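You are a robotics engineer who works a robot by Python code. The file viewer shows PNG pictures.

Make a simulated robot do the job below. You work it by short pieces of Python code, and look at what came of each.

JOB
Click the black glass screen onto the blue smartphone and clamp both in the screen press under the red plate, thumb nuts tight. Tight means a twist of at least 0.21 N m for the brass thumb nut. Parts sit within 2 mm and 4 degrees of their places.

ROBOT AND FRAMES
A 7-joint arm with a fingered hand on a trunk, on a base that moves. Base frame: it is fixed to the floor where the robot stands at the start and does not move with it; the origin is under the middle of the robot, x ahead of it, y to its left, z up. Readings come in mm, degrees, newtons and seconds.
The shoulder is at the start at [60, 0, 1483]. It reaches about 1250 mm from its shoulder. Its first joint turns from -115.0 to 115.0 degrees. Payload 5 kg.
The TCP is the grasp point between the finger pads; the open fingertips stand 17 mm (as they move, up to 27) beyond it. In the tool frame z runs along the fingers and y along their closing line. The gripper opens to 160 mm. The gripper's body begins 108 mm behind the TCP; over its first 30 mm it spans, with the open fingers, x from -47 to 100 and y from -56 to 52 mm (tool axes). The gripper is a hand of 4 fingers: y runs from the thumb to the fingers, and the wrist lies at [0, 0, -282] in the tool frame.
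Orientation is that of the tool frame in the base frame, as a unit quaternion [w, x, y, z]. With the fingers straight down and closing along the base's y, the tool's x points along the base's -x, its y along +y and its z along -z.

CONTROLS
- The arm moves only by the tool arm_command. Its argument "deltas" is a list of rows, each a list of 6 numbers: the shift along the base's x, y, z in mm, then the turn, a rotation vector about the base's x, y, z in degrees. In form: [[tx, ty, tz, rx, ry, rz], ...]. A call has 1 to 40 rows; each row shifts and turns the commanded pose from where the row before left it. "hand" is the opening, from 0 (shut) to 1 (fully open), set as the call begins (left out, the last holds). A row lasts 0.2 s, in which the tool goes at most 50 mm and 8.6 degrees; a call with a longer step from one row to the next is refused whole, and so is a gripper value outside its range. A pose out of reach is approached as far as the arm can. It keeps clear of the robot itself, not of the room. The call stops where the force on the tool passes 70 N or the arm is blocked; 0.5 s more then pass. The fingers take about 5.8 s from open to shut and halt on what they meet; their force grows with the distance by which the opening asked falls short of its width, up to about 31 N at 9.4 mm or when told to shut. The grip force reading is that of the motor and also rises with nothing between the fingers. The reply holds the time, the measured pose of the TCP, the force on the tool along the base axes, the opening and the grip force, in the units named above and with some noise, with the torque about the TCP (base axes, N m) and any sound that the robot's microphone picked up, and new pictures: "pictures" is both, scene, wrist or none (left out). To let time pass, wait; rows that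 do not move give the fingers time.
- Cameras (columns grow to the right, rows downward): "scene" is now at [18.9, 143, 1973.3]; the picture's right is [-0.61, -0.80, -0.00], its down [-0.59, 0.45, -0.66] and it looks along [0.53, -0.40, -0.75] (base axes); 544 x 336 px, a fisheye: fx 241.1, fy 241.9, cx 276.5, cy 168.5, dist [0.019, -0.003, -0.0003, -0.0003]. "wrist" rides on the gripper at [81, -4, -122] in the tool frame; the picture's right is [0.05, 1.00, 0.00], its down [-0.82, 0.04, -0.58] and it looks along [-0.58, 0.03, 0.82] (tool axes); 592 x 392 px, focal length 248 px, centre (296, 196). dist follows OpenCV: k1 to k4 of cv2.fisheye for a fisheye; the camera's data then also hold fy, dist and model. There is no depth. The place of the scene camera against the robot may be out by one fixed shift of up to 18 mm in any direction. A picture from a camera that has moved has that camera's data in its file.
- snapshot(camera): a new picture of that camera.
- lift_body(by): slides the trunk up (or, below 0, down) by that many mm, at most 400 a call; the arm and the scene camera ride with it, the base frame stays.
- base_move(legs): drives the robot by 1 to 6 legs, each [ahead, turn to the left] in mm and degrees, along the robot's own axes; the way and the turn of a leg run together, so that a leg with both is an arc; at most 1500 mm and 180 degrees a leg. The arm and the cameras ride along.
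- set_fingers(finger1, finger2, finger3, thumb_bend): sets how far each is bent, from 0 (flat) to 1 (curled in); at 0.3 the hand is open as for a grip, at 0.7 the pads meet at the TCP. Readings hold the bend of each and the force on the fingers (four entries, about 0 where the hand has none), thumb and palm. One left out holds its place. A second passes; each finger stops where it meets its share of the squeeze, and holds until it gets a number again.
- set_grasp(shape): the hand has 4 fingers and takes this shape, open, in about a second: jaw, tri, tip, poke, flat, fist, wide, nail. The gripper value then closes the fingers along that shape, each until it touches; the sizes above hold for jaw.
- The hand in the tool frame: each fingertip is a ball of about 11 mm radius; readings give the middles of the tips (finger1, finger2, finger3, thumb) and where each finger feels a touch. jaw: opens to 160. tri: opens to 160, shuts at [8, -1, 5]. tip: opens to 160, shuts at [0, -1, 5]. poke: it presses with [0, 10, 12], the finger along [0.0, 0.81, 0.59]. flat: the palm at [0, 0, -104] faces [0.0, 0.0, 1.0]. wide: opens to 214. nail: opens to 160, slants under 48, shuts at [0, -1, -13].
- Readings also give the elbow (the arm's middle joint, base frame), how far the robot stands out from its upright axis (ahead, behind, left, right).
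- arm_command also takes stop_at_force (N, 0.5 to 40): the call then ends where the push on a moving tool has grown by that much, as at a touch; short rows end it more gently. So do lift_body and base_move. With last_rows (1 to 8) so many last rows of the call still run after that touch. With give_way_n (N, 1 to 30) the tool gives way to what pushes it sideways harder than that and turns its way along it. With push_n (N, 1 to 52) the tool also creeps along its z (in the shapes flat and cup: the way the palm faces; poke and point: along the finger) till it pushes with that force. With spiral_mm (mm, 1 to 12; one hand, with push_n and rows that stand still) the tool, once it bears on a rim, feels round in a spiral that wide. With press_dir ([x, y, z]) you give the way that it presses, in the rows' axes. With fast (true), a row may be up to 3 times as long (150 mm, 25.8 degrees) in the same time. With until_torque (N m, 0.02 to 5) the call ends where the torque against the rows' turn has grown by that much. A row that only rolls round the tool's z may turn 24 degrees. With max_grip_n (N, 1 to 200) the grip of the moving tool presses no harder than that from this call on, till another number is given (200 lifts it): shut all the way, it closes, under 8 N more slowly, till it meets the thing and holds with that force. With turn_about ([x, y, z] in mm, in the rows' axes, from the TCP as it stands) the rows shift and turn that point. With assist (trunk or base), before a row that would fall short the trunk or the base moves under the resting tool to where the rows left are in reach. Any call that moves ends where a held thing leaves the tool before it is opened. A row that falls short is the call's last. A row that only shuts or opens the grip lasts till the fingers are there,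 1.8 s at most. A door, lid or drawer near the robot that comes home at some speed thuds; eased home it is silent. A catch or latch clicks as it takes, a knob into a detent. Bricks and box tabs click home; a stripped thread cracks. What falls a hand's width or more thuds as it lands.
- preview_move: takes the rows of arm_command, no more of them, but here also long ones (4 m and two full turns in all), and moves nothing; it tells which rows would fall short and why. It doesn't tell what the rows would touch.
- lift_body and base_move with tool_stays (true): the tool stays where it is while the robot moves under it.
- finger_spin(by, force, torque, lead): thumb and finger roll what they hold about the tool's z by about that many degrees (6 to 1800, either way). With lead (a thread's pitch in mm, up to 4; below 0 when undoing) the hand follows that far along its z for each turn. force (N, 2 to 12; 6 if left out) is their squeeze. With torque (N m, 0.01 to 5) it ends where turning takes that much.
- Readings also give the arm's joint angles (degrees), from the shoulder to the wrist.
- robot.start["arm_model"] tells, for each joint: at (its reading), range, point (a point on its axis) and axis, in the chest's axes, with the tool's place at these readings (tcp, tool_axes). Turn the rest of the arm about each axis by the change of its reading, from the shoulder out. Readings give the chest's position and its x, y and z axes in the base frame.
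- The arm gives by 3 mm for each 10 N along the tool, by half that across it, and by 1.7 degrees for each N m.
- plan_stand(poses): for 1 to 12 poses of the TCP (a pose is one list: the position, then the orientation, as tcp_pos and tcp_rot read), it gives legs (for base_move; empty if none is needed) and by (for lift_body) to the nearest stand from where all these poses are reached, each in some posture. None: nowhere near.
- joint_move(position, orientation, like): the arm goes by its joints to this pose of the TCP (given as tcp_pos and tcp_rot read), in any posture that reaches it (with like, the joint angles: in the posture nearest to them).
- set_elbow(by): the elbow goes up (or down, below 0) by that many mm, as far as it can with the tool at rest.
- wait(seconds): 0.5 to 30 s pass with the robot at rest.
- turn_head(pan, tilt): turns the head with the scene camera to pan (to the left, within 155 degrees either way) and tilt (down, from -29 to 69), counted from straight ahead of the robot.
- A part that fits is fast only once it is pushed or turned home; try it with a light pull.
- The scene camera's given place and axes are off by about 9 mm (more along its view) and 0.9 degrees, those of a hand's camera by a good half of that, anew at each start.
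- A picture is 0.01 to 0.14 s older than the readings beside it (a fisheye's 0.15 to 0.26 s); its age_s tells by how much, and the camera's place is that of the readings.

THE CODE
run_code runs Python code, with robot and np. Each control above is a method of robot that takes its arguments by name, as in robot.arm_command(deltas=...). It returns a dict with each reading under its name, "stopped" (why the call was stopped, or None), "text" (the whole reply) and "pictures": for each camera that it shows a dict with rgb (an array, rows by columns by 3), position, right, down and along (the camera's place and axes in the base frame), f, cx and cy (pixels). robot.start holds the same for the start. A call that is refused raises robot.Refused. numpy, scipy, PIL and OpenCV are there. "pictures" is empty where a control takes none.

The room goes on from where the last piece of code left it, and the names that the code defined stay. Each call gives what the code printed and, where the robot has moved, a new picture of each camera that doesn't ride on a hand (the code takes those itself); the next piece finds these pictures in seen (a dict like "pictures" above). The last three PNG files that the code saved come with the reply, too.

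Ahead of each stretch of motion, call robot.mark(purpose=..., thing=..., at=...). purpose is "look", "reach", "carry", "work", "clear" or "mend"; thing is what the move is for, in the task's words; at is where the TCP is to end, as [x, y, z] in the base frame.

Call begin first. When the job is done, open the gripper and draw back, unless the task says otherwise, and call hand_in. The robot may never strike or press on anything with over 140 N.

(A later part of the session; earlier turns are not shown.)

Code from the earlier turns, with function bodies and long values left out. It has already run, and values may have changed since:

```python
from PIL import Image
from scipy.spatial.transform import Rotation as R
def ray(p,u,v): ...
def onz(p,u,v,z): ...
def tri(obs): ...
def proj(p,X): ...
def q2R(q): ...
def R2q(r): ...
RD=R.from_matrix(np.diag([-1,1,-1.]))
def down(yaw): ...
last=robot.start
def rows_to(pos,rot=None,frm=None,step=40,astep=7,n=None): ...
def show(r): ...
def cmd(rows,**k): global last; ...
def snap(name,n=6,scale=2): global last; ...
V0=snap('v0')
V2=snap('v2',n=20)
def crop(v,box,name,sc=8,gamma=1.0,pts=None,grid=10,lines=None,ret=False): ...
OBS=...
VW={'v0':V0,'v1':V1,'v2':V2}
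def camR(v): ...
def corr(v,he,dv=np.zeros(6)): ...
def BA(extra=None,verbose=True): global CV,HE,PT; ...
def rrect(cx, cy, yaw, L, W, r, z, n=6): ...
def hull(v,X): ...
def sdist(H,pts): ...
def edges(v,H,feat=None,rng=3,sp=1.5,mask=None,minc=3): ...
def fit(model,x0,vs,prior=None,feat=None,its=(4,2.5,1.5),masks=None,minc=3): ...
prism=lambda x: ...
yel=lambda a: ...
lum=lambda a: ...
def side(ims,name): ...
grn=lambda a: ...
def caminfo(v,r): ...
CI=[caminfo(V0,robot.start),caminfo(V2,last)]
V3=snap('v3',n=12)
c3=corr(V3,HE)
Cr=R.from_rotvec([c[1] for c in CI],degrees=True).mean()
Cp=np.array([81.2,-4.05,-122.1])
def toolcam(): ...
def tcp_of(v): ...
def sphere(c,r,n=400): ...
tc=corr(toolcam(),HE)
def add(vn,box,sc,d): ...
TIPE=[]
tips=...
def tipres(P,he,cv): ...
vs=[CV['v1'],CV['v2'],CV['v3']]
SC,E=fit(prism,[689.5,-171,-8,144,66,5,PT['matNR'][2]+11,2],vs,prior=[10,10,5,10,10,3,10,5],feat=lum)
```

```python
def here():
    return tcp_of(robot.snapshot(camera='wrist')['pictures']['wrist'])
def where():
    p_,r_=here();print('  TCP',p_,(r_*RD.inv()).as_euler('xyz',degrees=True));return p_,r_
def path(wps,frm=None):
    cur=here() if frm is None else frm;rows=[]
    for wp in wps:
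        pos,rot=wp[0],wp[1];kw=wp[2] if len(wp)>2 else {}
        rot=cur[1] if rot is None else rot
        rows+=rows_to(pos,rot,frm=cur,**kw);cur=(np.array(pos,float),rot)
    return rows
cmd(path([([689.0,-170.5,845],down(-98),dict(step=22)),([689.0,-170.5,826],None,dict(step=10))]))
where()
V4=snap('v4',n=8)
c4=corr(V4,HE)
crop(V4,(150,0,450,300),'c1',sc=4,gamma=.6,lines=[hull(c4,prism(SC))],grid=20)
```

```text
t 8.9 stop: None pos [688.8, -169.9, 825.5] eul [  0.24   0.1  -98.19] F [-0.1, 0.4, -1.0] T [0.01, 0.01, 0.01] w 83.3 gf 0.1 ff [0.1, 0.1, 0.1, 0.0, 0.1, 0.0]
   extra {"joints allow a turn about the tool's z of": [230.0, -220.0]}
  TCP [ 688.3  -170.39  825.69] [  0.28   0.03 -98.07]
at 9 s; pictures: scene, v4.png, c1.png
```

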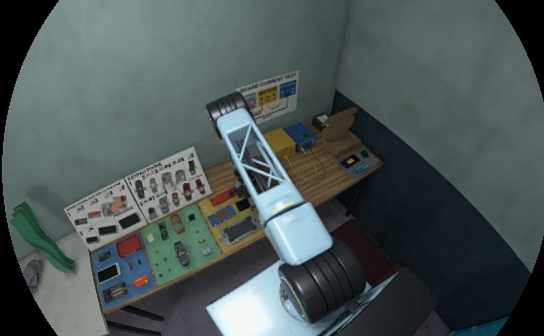

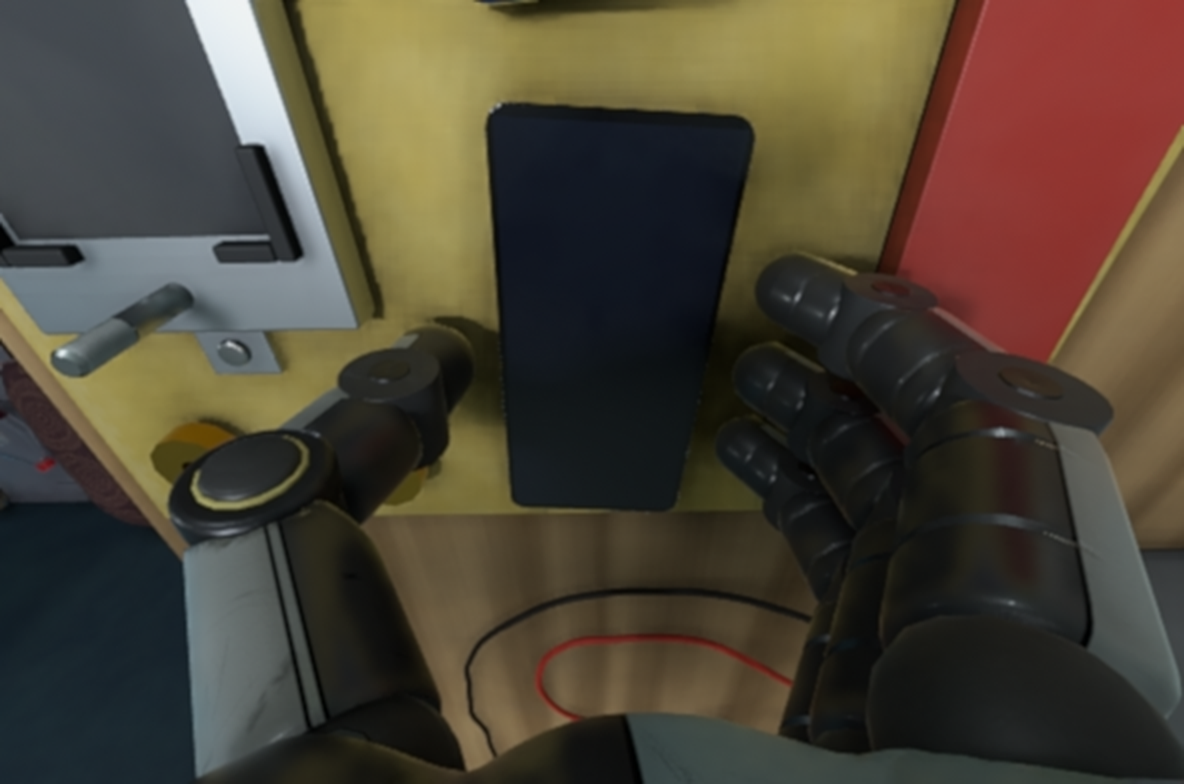

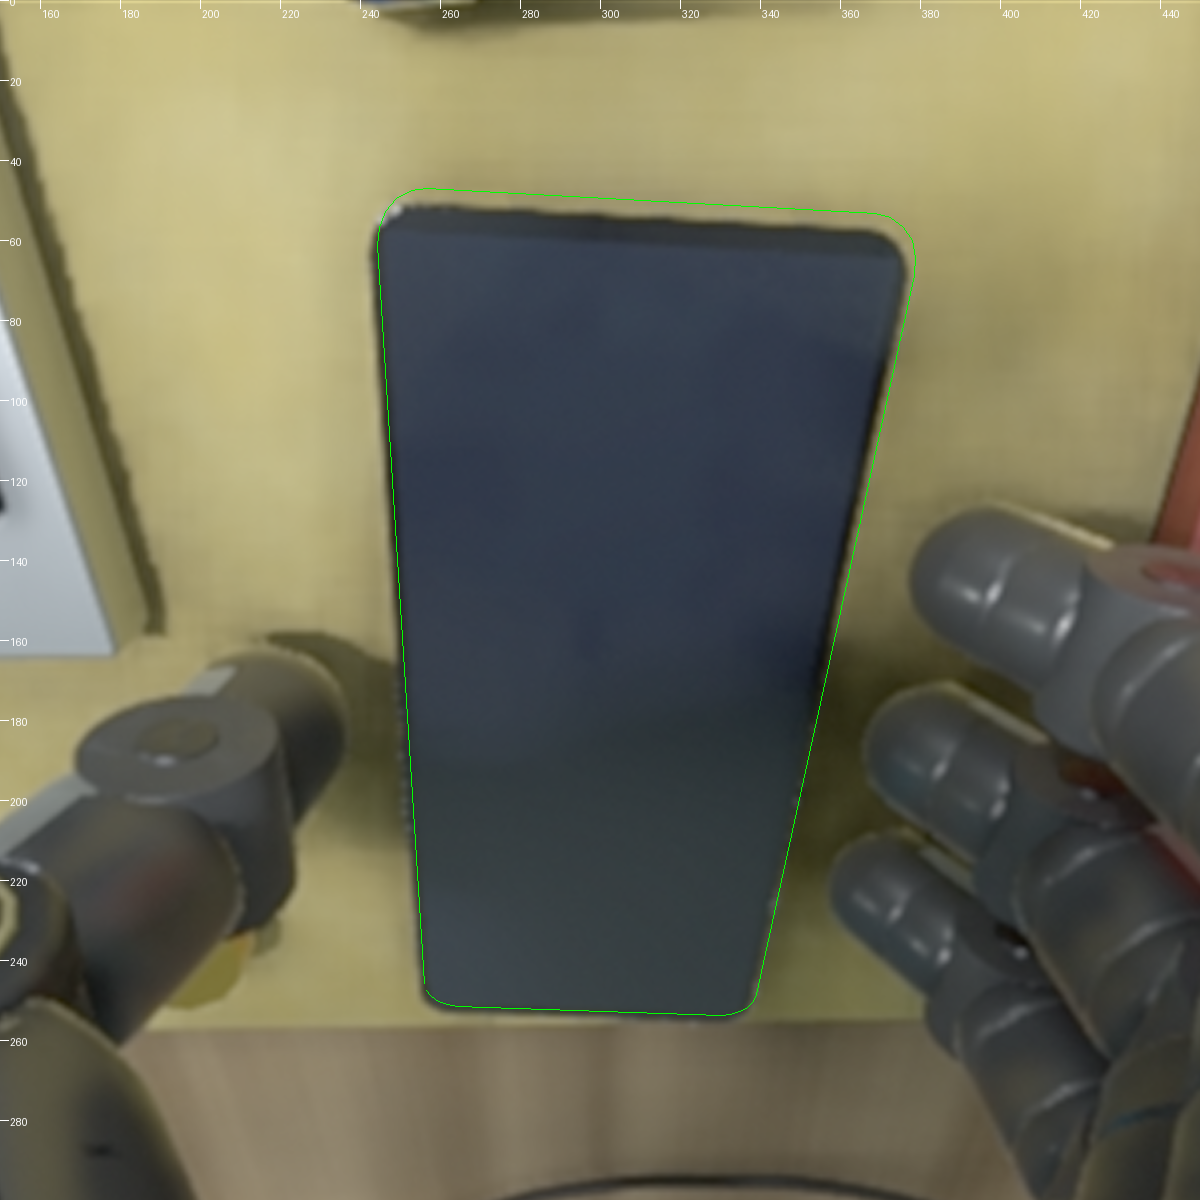

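```python
names=['prNR','prFR','studR','gFR','boltR','tabFR','nutA','padNR']
crop(V4,(0,60,200,250),'c1',sc=6,gamma=.7,pts=[proj(c4,PT[n])[0] for n in names])
E3=edges(CV['v3'],hull(CV['v3'],prism(SC)),lum,rng=3)
crop(V3,(245,25,365,220),'c2',sc=6,gamma=1,pts=E3,lines=[hull(CV['v3'],prism(SC))])
print(lum(V3['rgb'])[34:50,300].round(0),lum(V3['rgb'])[100,254:268].round(0))
print([robot.snapshot(camera='wrist')['pictures']['wrist']['position'].tolist() for i in range(3)])
```

```text
[109. 109. 107. 104. 101.  98.  98.  92.  63.  29.  19.  20.  20.  23.  28.  29.] [123. 122. 120. 121. 123. 113.  67.  21.  16.  24.  25.  25.  25.  25.]
[[695.1, -89.4, 947.8], [695.1, -89.4, 947.8], [695.1, -89.4, 947.8]]
at 9 s; pictures: c1.png, c2.png
```

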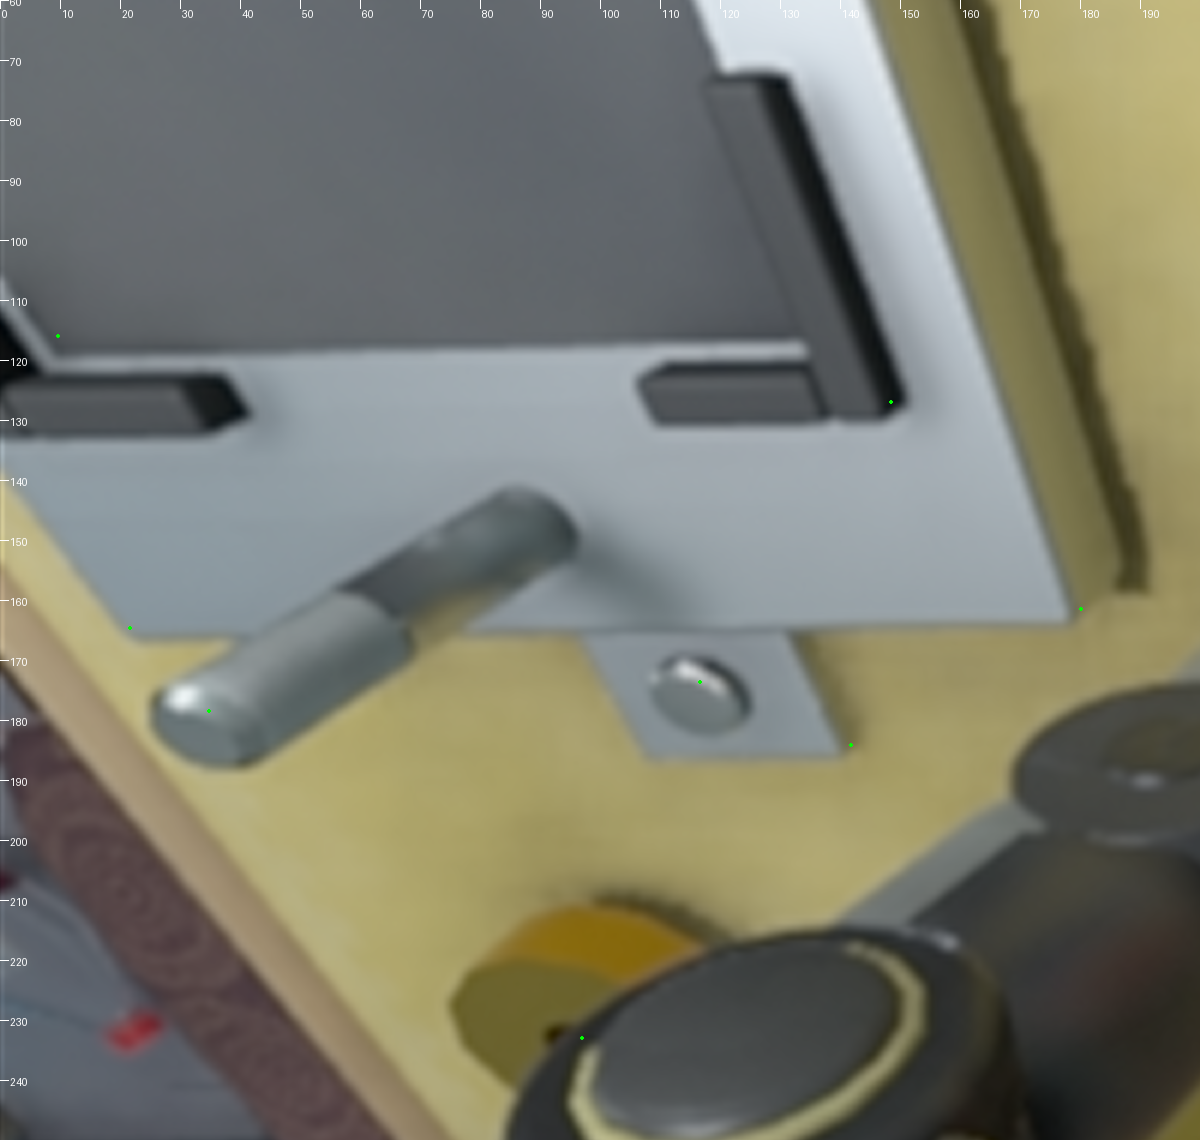

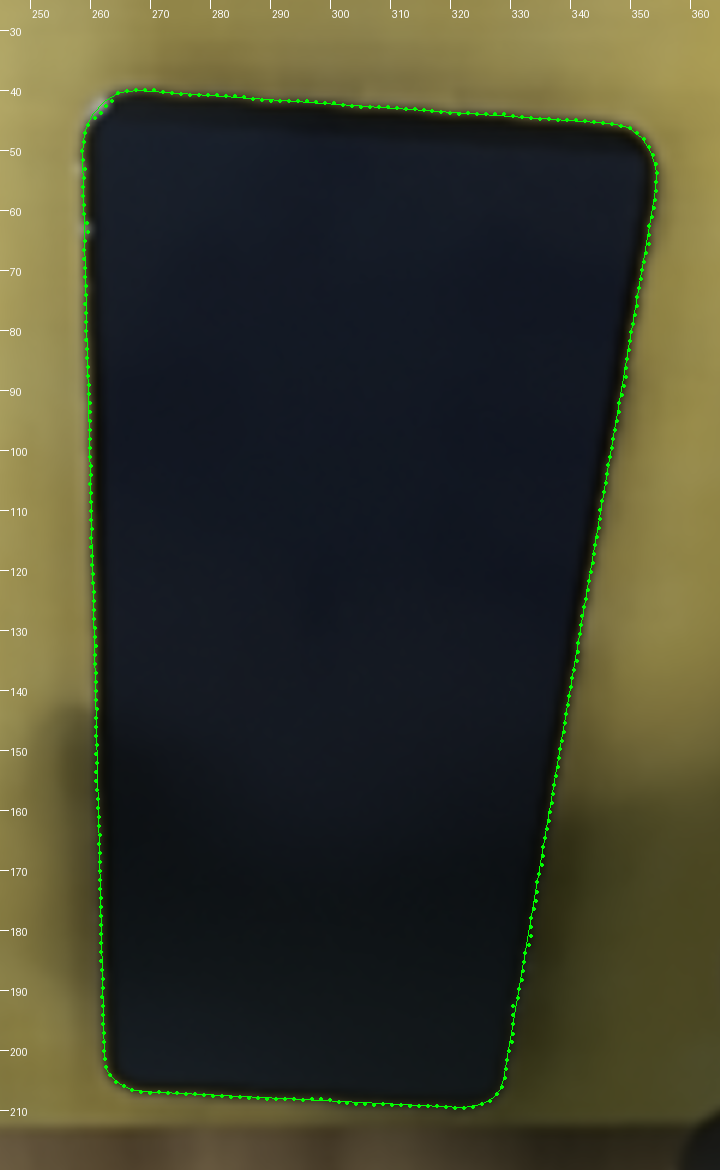

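```python
cmd([[0,-0.3,-1.5,0,0,0]]*3+[[0,0,-0.7,0,0,0]]*9,stop_at_force=2.5)
where();print(last['fingertips'])
```

```text
t 10.3 stop: stopped in row 4: the force on the tool changed by as much as was asked; the commanded pose now lies on the row's line, as far along as the tool got pos [690.2, -169.9, 821.3] eul [  0.32   0.02 -98.03] F [-0.7, 0.5, 1.3] T [0.0, -0.09, 0.0] w 83.3 gf 0.2 ff [0.0, 0.2, 0.3, 0.0, 0.1, 0.0]
   extra {'touch': [None, None, [-30.9, 53.2, 18.0], None], "joints allow a turn about the tool's z of": [230.0, -220.0], 'stopped in row 4': "the force on the tool changed by as much as was asked; the commanded pose now lies on the row's line, as far along as the tool got"}
  TCP [ 689.56 -171.1   823.15] [  0.35  -0.01 -98.06]
[[29.5, 51.9, 6.4], [0.7, 51.2, 6.3], [-29.9, 52.2, 5.8], [0.1, -55.4, 4.0]]
at 10 s; pictures: scene
```

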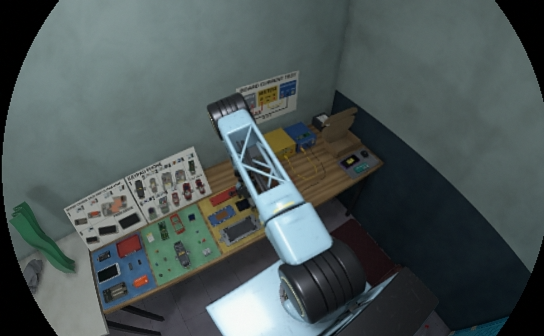

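```python
V5=snap('v5',n=6);V5['rd']=last
cmd([[0,0,0.4,0,0,0],[0]*6],hand=0,max_grip_n=9)
where();print(last['fingertips'])
V6=snap('v6',n=6);V6['rd']=last
```

```text
t 11.8 stop: None pos [689.3, -171.0, 823.4] eul [  0.32   0.02 -98.03] F [-0.1, 0.5, 0.4] T [0.01, 0.05, -0.04] w 63.4 gf 9.0 ff [2.3, 2.4, 2.3, 0.0, 8.0, 0.0]
   extra {'touch': [[29.7, 32.5, 9.3], [0.0, 33.3, 9.1], [-30.1, 33.1, 8.8], [0.6, -35.8, 8.2]], "joints allow a turn about the tool's z of": [230.0, -220.0]}
  TCP [ 689.34 -170.21  823.92] [  0.33   0.07 -98.07]
[[29.8, 40.7, 6.2], [-0.5, 41.8, 6.2], [-29.6, 42.3, 5.9], [0.0, -44.4, 3.2]]
at 12 s; pictures: scene, v5.png, v6.png
```

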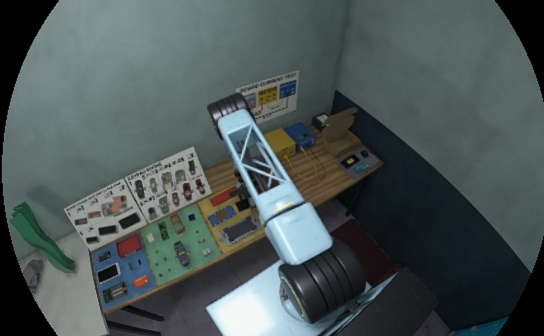

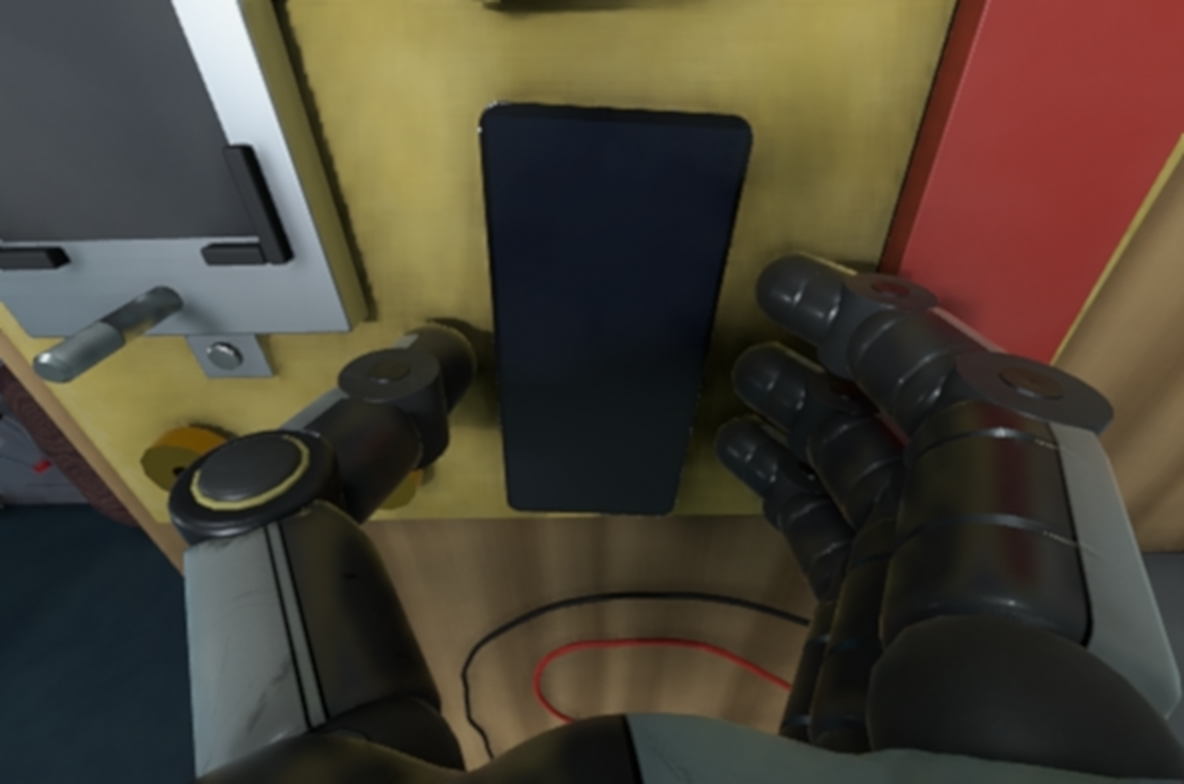

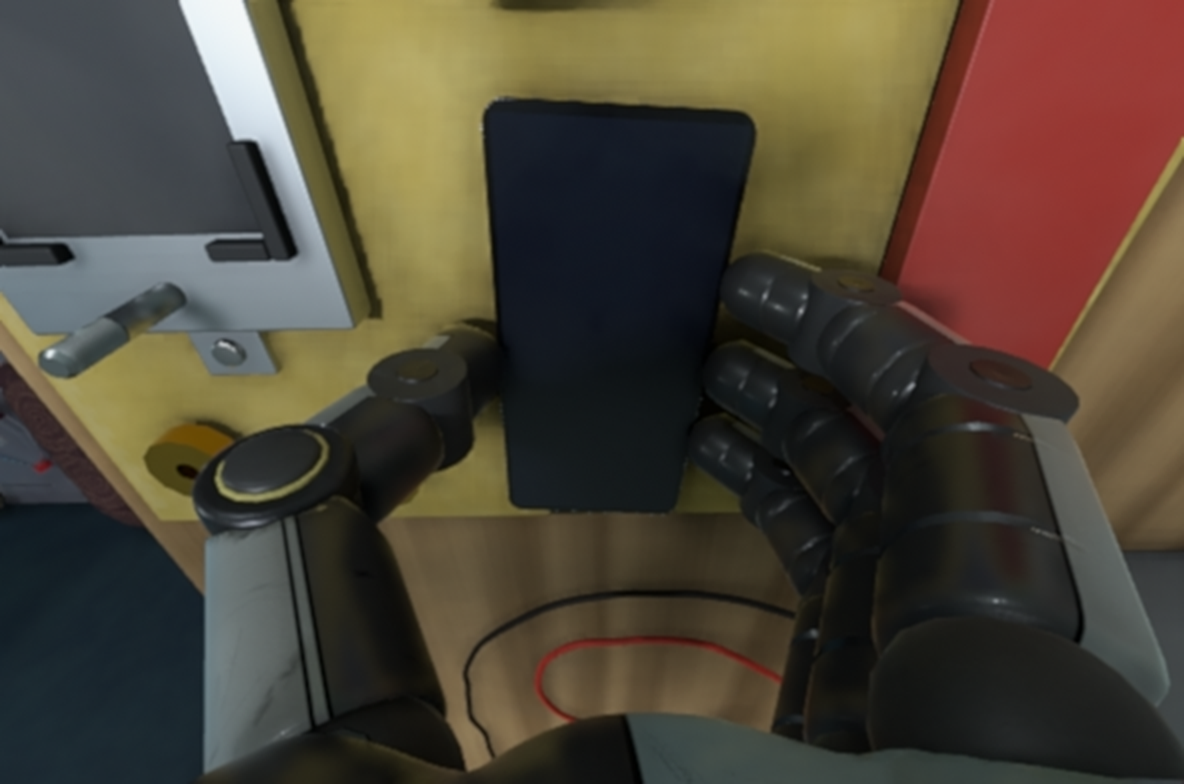

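```python
robot.mark(purpose='carry',thing='black glass screen',at=[701,-1,835])
cmd([[0,0,3,0,0,0],[0,0,6,0,0,0],[0,0,9,0,0,0],[0.3,3,9,0,0,0.2]])
where();print(last['fingertips'])
V7=snap('v7',n=6);V7['rd']=last
```

```text
t 12.9 stop: stopped in row 4: the held thing left the tool; the commanded pose is now the measured one pos [691.0, -167.6, 848.5] eul [  0.11  -0.4  -98.03] F [-0.4, 0.5, -0.4] T [-0.02, 0.01, -0.02] w 44.7 gf 0.0 ff [0.1, 0.0, 0.0, 0.1, 0.0, 0.0]
   extra {"joints allow a turn about the tool's z of": [230.0, -220.0], 'stopped in row 4': 'the held thing left the tool; the commanded pose is now the measured one'}
  TCP [ 689.72 -167.35  847.97] [  0.18  -0.39 -97.97]
[[30.3, 32.2, 6.2], [0.1, 33.2, 5.9], [-29.5, 33.4, 6.4], [0.6, -33.4, 4.2]]
at 13 s; pictures: scene, v7.png
```

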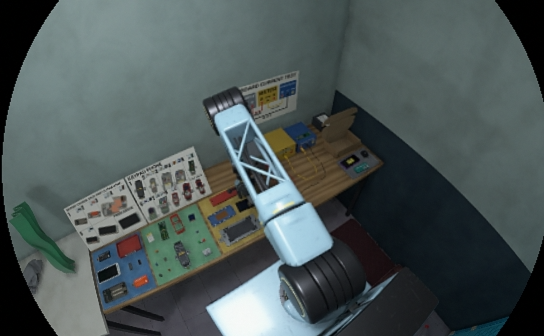

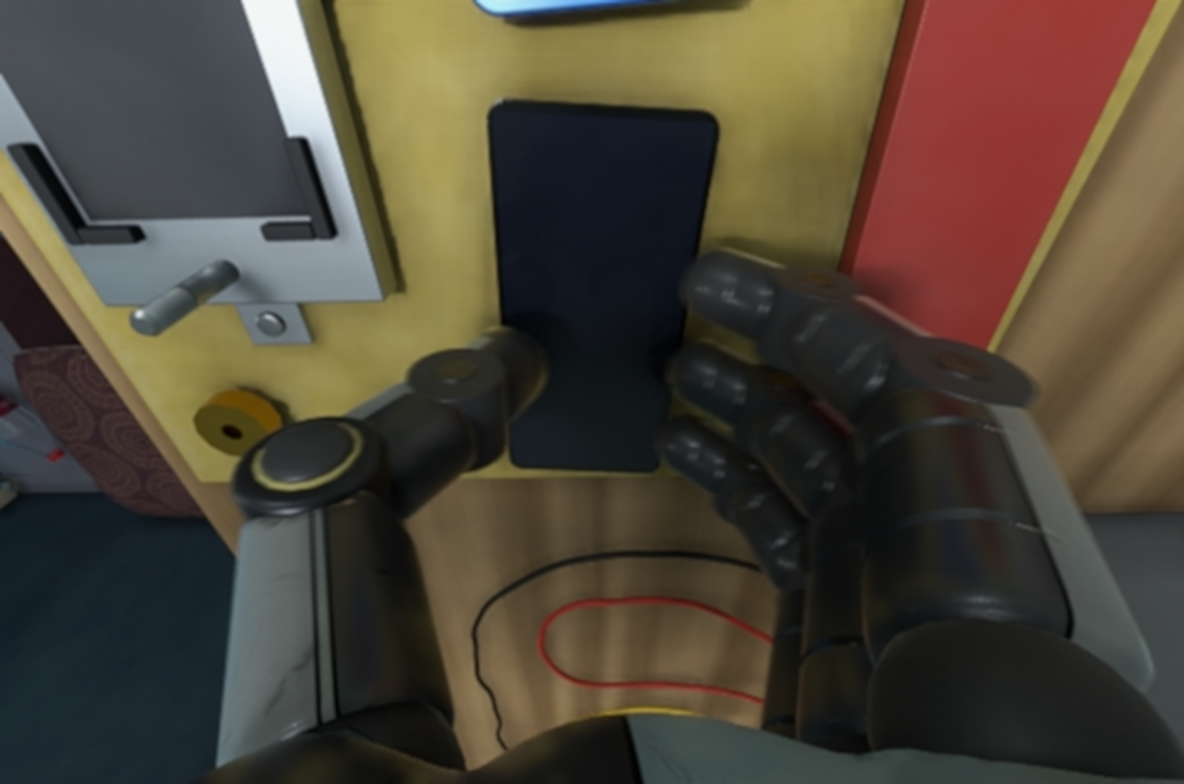

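```python
for v in (V3,V4,V5,V6,V7):
    c=corr(v,HE)
    msk=(lambda p:not(120<p[1]<232)) if v is V7 else (lambda p:not(120<p[1]<240))
    x,E=fit(prism,[688.3 if v is not V7 else 685,-171,-8,145,67.5,5,813.5,0.1],[c],prior=[10,10,5,10,10,3,.001,.001],feat=lum,masks=[None if v in (V3,) else msk] if False else [None if v is V3 else msk],its=(6,3,1.5))
crop(V7,(180,30,420,260),'c1',sc=5,gamma=.6,lines=[hull(c,prism(x))],grid=20)
```

```text
fit [ 688.25 -169.47   -7.97  145.2    67.52    6.44  813.5     0.1 ] sd [0.02 0.04 0.03 0.07 0.04 0.18 0.   0.  ] rms 0.1 [322]
fit [ 687.45 -170.78   -7.98  144.77   67.55    6.27  813.5     0.1 ] sd [0.03 0.04 0.03 0.07 0.04 0.13 0.   0.  ] rms 0.1 [243]
fit [ 687.58 -171.05   -7.96  144.85   67.55    6.22  813.5     0.1 ] sd [0.03 0.04 0.03 0.08 0.04 0.11 0.   0.  ] rms 0.1 [247]
fit [ 688.29 -169.6    -7.93  145.15   67.7     6.28  813.5     0.1 ] sd [0.03 0.04 0.03 0.08 0.04 0.12 0.   0.  ] rms 0.1 [242]
fit [ 684.82 -169.21   -7.95  144.58   67.36    6.24  813.5     0.1 ] sd [0.05 0.03 0.05 0.07 0.05 0.15 0.   0.  ] rms 0.1 [213]
at 13 s; pictures: c1.png
```

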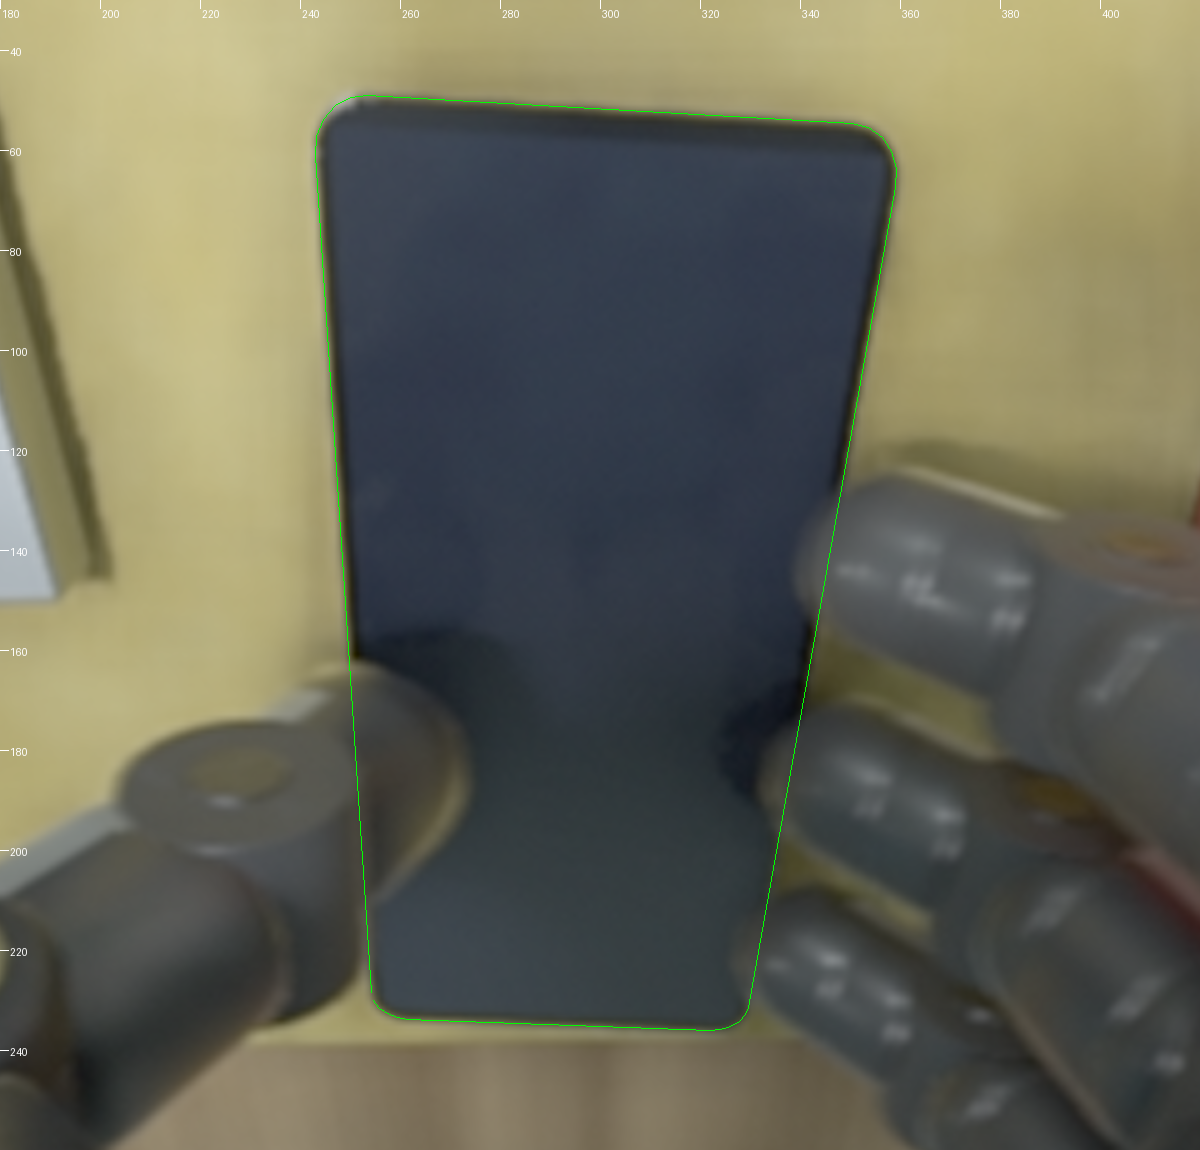

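```python
def lean(yaw,a): return down(yaw)*R.from_euler('x',a,degrees=True)
print(lean(-98,-1.2).apply([0,-44,0]))
robot.mark(purpose='mend',thing='black glass screen',at=[685.5,-170,821])
cmd(path([([685.5,-170,843],lean(-98,-1.2),dict(n=5)),([685.5,-170,824],None,dict(n=4))]),hand=0.48)
where()
V8=snap('v8',n=4);V8['rd']=last
```

```text
[-43.56   6.12  -0.92]
t 15.6 stop: None pos [685.3, -171.5, 822.7] eul [  1.23  -0.16 -98.03] F [-0.5, -0.1, -0.1] T [0.01, -0.01, -0.01] w 75.7 gf 0.0 ff [0.1, 0.0, 0.0, 0.0, 0.1, 0.1]
   extra {"joints allow a turn about the tool's z of": [230.0, -220.0]}
  TCP [ 684.64 -171.95  823.47] [  1.16  -0.25 -98.04]
at 16 s; pictures: scene, v8.png
```

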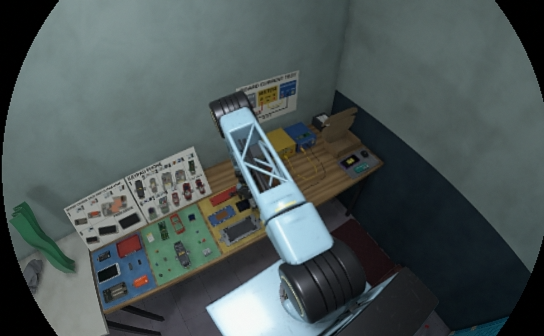

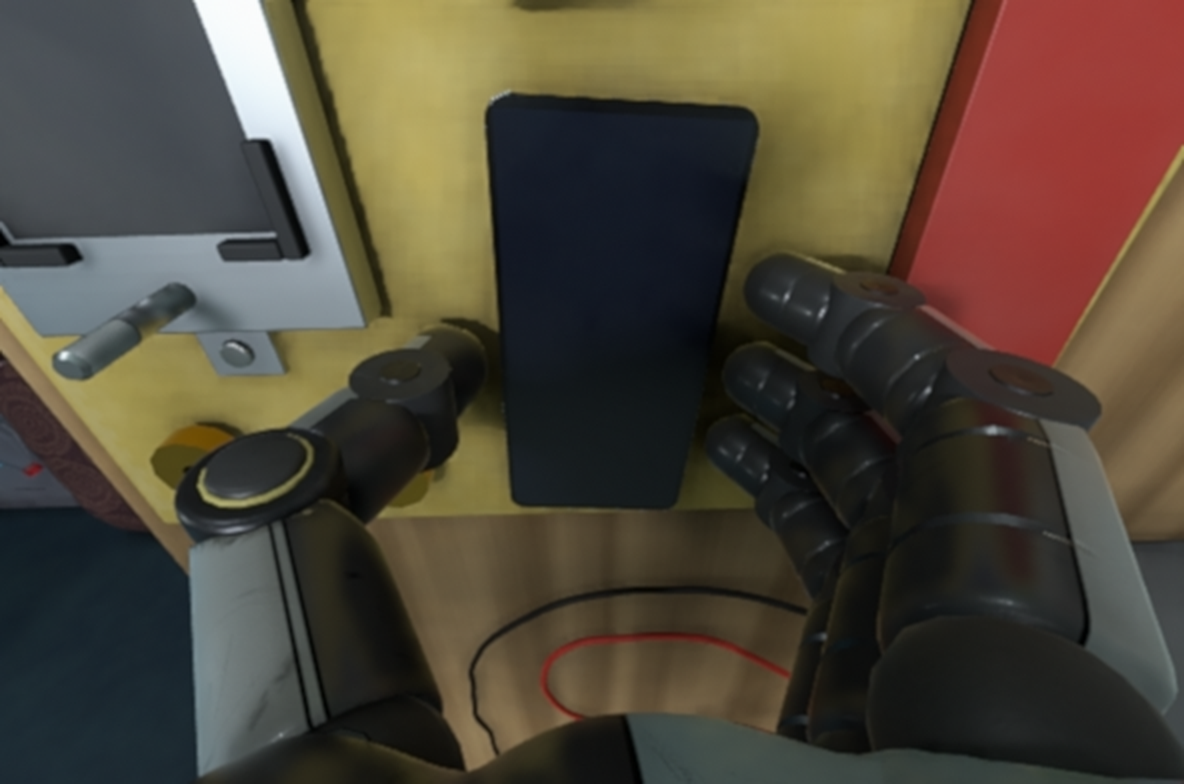

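```python
cmd([[0.2,1,-0.5,0,0,0]]+[[0]*6]*3,push_n=8)
where();print(last['fingertips'])
cmd([[0]*6]*2,push_n=6,hand=0,max_grip_n=10)
where();print(last['fingertips'])
V9=snap('v9',n=4);V9['rd']=last
```

```text
t 16.7 stop: None pos [683.6, -169.9, 822.3] eul [  0.82  -0.1  -98.03] F [0.7, -1.3, 7.6] T [0.07, 0.46, 0.06] w 75.8 gf 0.0 ff [0.0, 0.0, 0.0, 0.0, 8.2, 0.0]
   extra {'mean force': [0.38, -1.38, 7.68], 'touch': [None, None, None, [1.9, -56.8, 17.2]], "joints allow a turn about the tool's z of": [230.0, -220.0]}
  TCP [ 685.36 -171.27  823.41] [  0.81  -0.17 -98.  ]
[[29.4, 49.3, 6.1], [-0.4, 49.2, 6.0], [-30.3, 47.3, 6.1], [0.5, -50.7, 4.3]]
t 18.5 stop: None pos [683.4, -169.4, 822.5] eul [  0.67  -0.28 -97.87] F [-0.7, -0.5, 5.9] T [0.06, 0.27, 0.08] w 64.1 gf 9.5 ff [2.2, 2.5, 2.7, 0.1, 10.7, 0.0]
   extra {'mean force': [-1.3, -0.22, 5.29], 'touch': [[29.3, 29.9, 8.1], [-0.1, 29.9, 7.8], [-31.9, 30.9, 9.9], [1.5, -44.6, 12.9]], "joints allow a turn about the tool's z of": [230.0, -220.0]}
  TCP [ 684.39 -170.24  823.63] [  0.7    0.02 -98.  ]
[[29.2, 38.6, 6.2], [-0.1, 38.1, 6.7], [-29.5, 38.1, 6.6], [0.1, -48.9, 3.8]]
at 19 s; pictures: scene, v9.png
```

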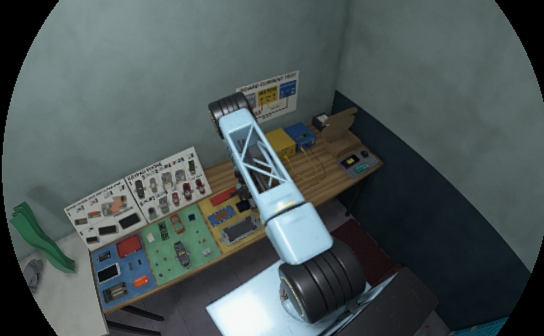

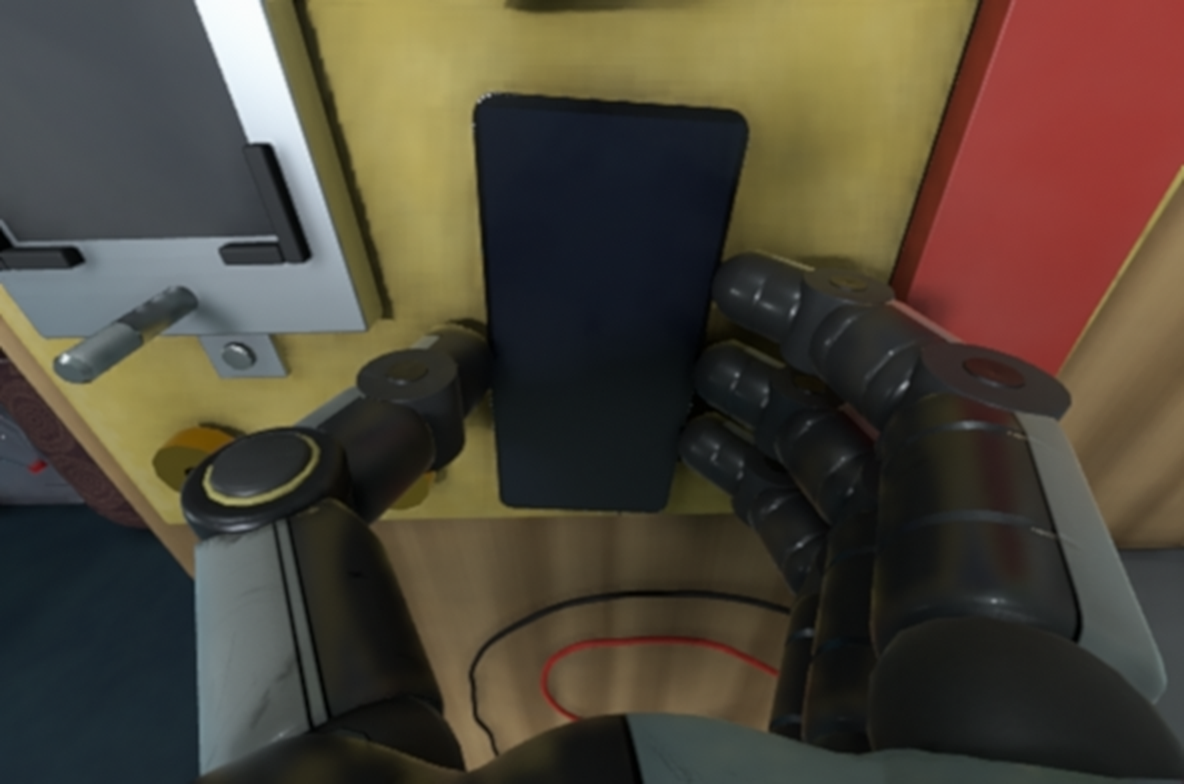

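```python
robot.mark(purpose='carry',thing='black glass screen',at=[706,-1,835])
cmd([[0,0,1,0,0,0],[0,0,1.5,0,0,0],[0,0,1.5,0,0,0],[0,0,1.5,0,0,0]])
where();print(last['fingertips'])
V10=snap('v10',n=4);V10['rd']=last
```

```text
t 19.8 stop: None pos [687.2, -171.6, 827.8] eul [  1.3   -0.07 -98.03] F [2.5, -0.6, 4.6] T [0.05, 0.11, -0.03] w 57.5 gf 6.9 ff [1.6, 1.2, 1.3, 0.0, 3.5, 0.0]
   extra {'touch': [[30.4, 28.1, 7.2], [-0.8, 28.1, 6.9], [-29.6, 28.0, 8.8], [-0.2, -40.0, 14.5]], "joints allow a turn about the tool's z of": [230.0, -220.0]}
  TCP [ 685.84 -170.46  828.41] [  1.18  -0.07 -98.1 ]
[[29.7, 37.0, 5.9], [-1.0, 36.8, 5.7], [-30.8, 37.1, 6.1], [0.8, -43.6, 4.5]]
at 20 s; pictures: scene, v10.png
```

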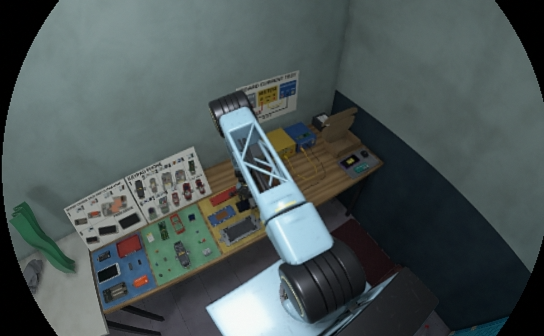

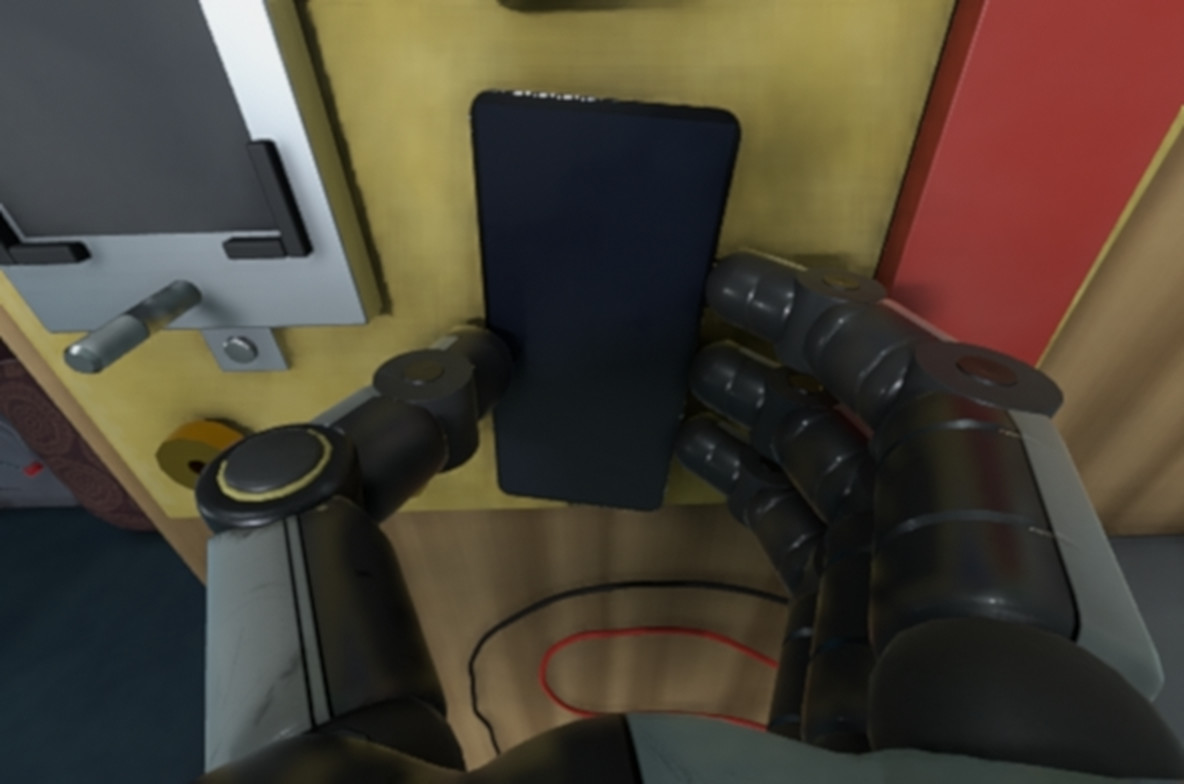

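```python
V11=snap('v11',n=6)
def pose6(x,L=145.0,W=67.6,r=6.2,th=0):
    P=rrect(0,0,0,L,W,r,0)
    if th: P=np.vstack([P,P-[0,0,th]])
    return R.from_euler('xyz',x[3:6],degrees=True).apply(P)+x[:3]
for v,x0 in ((V5,[687.6,-171,813.5,0,0,-8]),(V6,[688.3,-169.6,813.5,0,0,-8]),(V8,[684.8,-170,813.5,0,0,-8]),(V9,[681,-170,813.5,0,0,-8]),(V10,[681,-170,814,0,-6,-8]),(V11,[681,-170,814,0,-6,-8])):
    c=corr(v,HE)
    x,E=fit(pose6,x0,[c],prior=[10,10,10,10,10,10],feat=lum,masks=[lambda p:not(120<p[1]<240)],its=(7,3,1.5))
side([crop(v,(200,110,400,270),'',sc=4,gamma=.5,grid=20,ret=True) for v in (V6,V9)],'c1')
side([crop(v,(200,110,400,270),'',sc=4,gamma=.5,grid=20,ret=True) for v in (V10,V11)],'c2')
```

```text
fit [ 687.57 -171.13  813.38    0.02    0.06   -7.96] sd [0.04 0.02 0.05 0.04 0.16 0.03] rms 0.1 [248]
fit [ 688.28 -169.5   813.66    0.03   -0.     -7.93] sd [0.04 0.02 0.05 0.04 0.16 0.03] rms 0.1 [241]
fit [ 684.54 -170.53  812.49   -0.12    0.09   -7.95] sd [0.03 0.02 0.05 0.04 0.15 0.03] rms 0.1 [251]
fit [ 680.66 -168.48  813.98    0.21    0.19   -8.61] sd [0.04 0.02 0.05 0.04 0.15 0.03] rms 0.1 [251]
fit [ 680.22 -168.41  815.67    0.57   -6.65   -8.72] sd [0.04 0.03 0.05 0.04 0.15 0.04] rms 0.1 [227]
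fit [ 680.22 -168.41  815.68    0.58   -6.67   -8.72] sd [0.04 0.03 0.05 0.04 0.15 0.04] rms 0.1 [227]
at 20 s; pictures: v11.png, c1.png, c2.png
```

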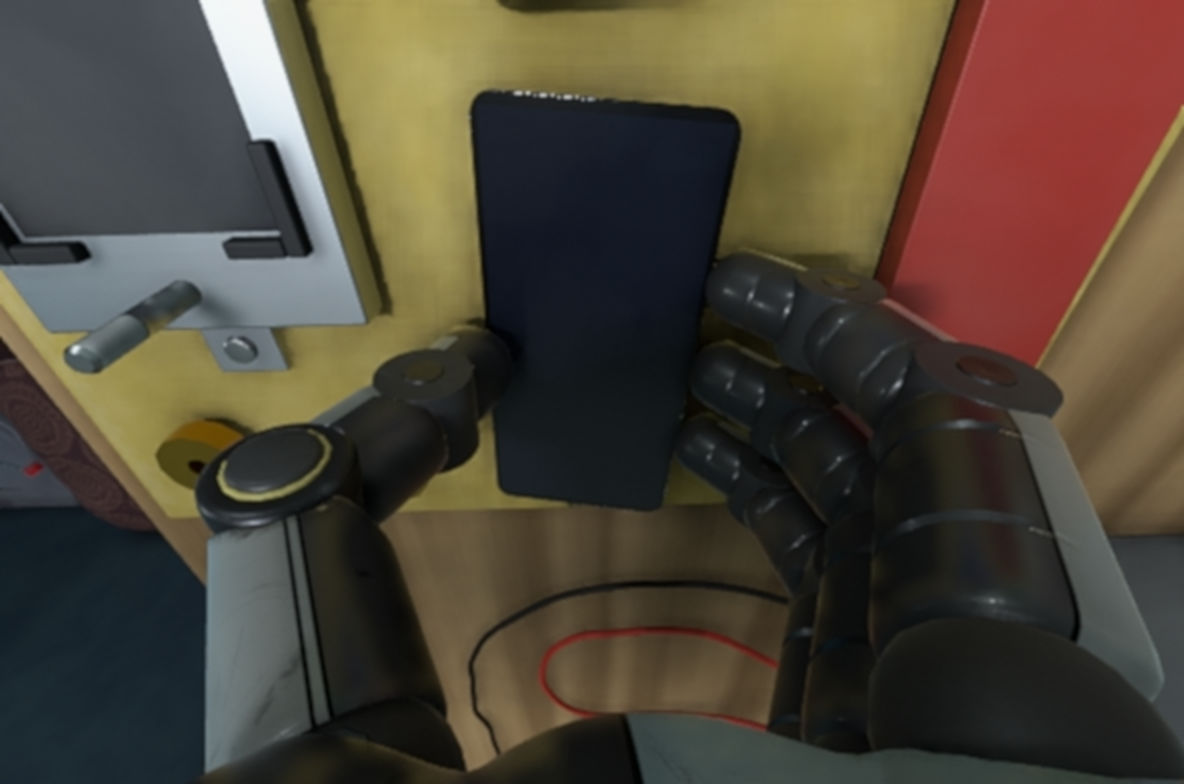

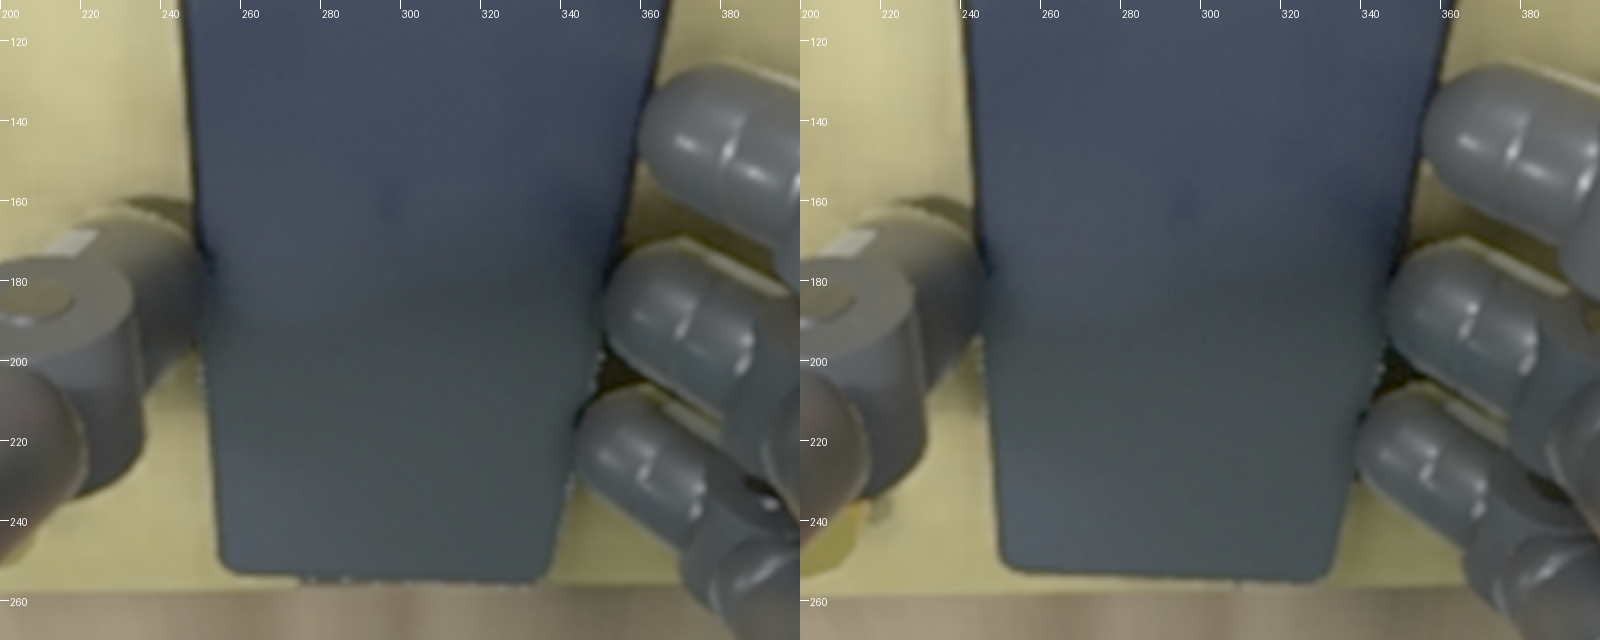

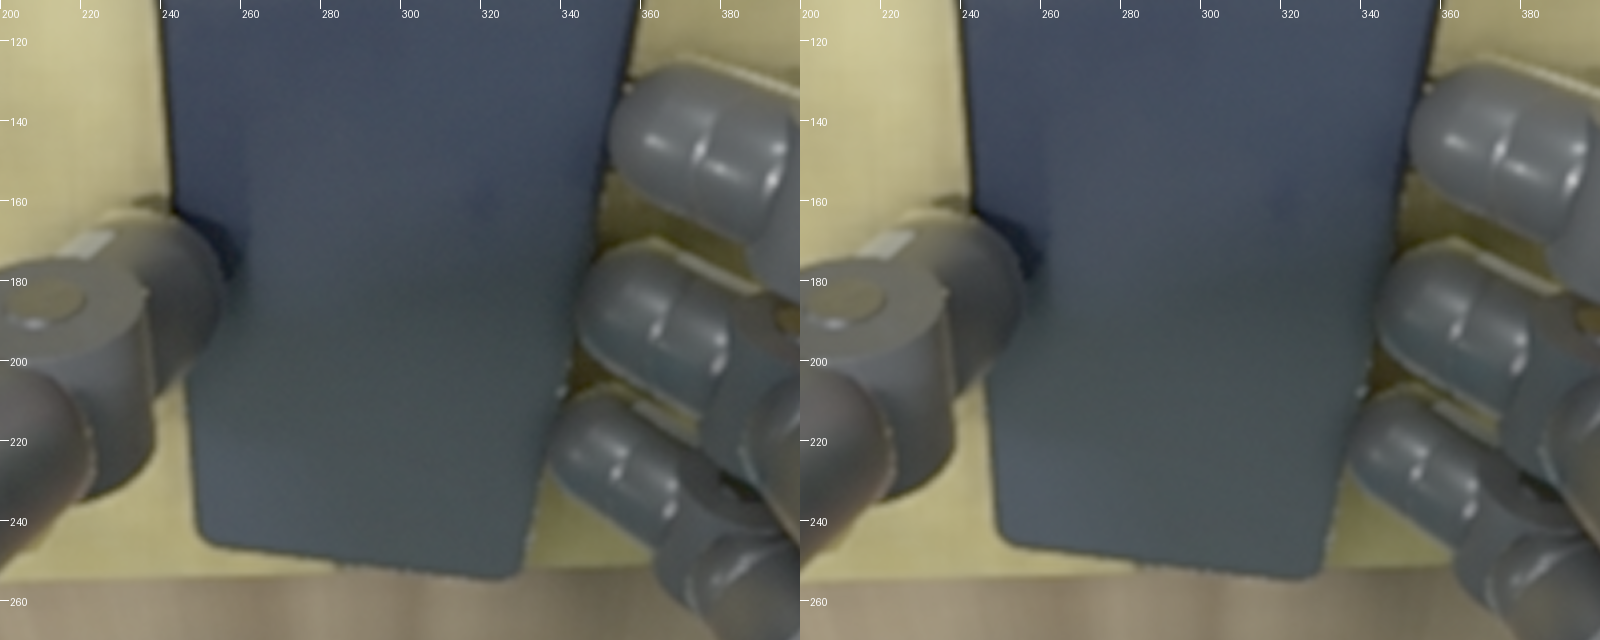

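```python
tc=corr(toolcam(),HE)
ims=[]
for v in (V8,V9,V10):
    t=np.array(v['rd']['fingertips']);print(t.tolist(),v['rd']['bend'])
    L=[hull(tc,sphere(a,r)) for a,r in zip(t,(11,11,11,13))]
    P=[proj(tc,np.array(a,float))[0] for a in v['rd'].get('touch',[]) if a]
    a=crop(v,(205,150,275,215),'',sc=7,gamma=.45,lines=L,pts=P,ret=True);b=crop(v,(325,120,405,215),'',sc=7,gamma=.45,lines=L,pts=P,ret=True)
    o=Image.new('RGB',(560,455+665));o.paste(a,(0,0));o.paste(b,(0,455));ims.append(o)
side(ims,'c1')
side([crop(V3,(165,150,245,225),'',sc=7,gamma=.45,ret=True),crop(V7,(200,150,280,225),'',sc=7,gamma=.45,ret=True),crop(V0,(110,150,190,225),'',sc=7,gamma=.45,ret=True)],'c2')
```

```text
[[29.7, 48.4, 5.9], [-0.8, 47.8, 5.5], [-30.3, 47.3, 6.1], [0.5, -50.7, 4.3]] [0.51, 0.51, 0.51, 0.51]
[[29.2, 38.6, 6.2], [-0.1, 38.1, 6.7], [-29.5, 38.1, 6.6], [0.1, -48.9, 3.8]] [0.56, 0.56, 0.56, 0.52]
[[29.7, 37.0, 5.9], [-1.0, 36.8, 5.7], [-30.8, 37.1, 6.1], [0.8, -43.6, 4.5]] [0.57, 0.57, 0.57, 0.55]
at 20 s; pictures: c1.png, c2.png
```

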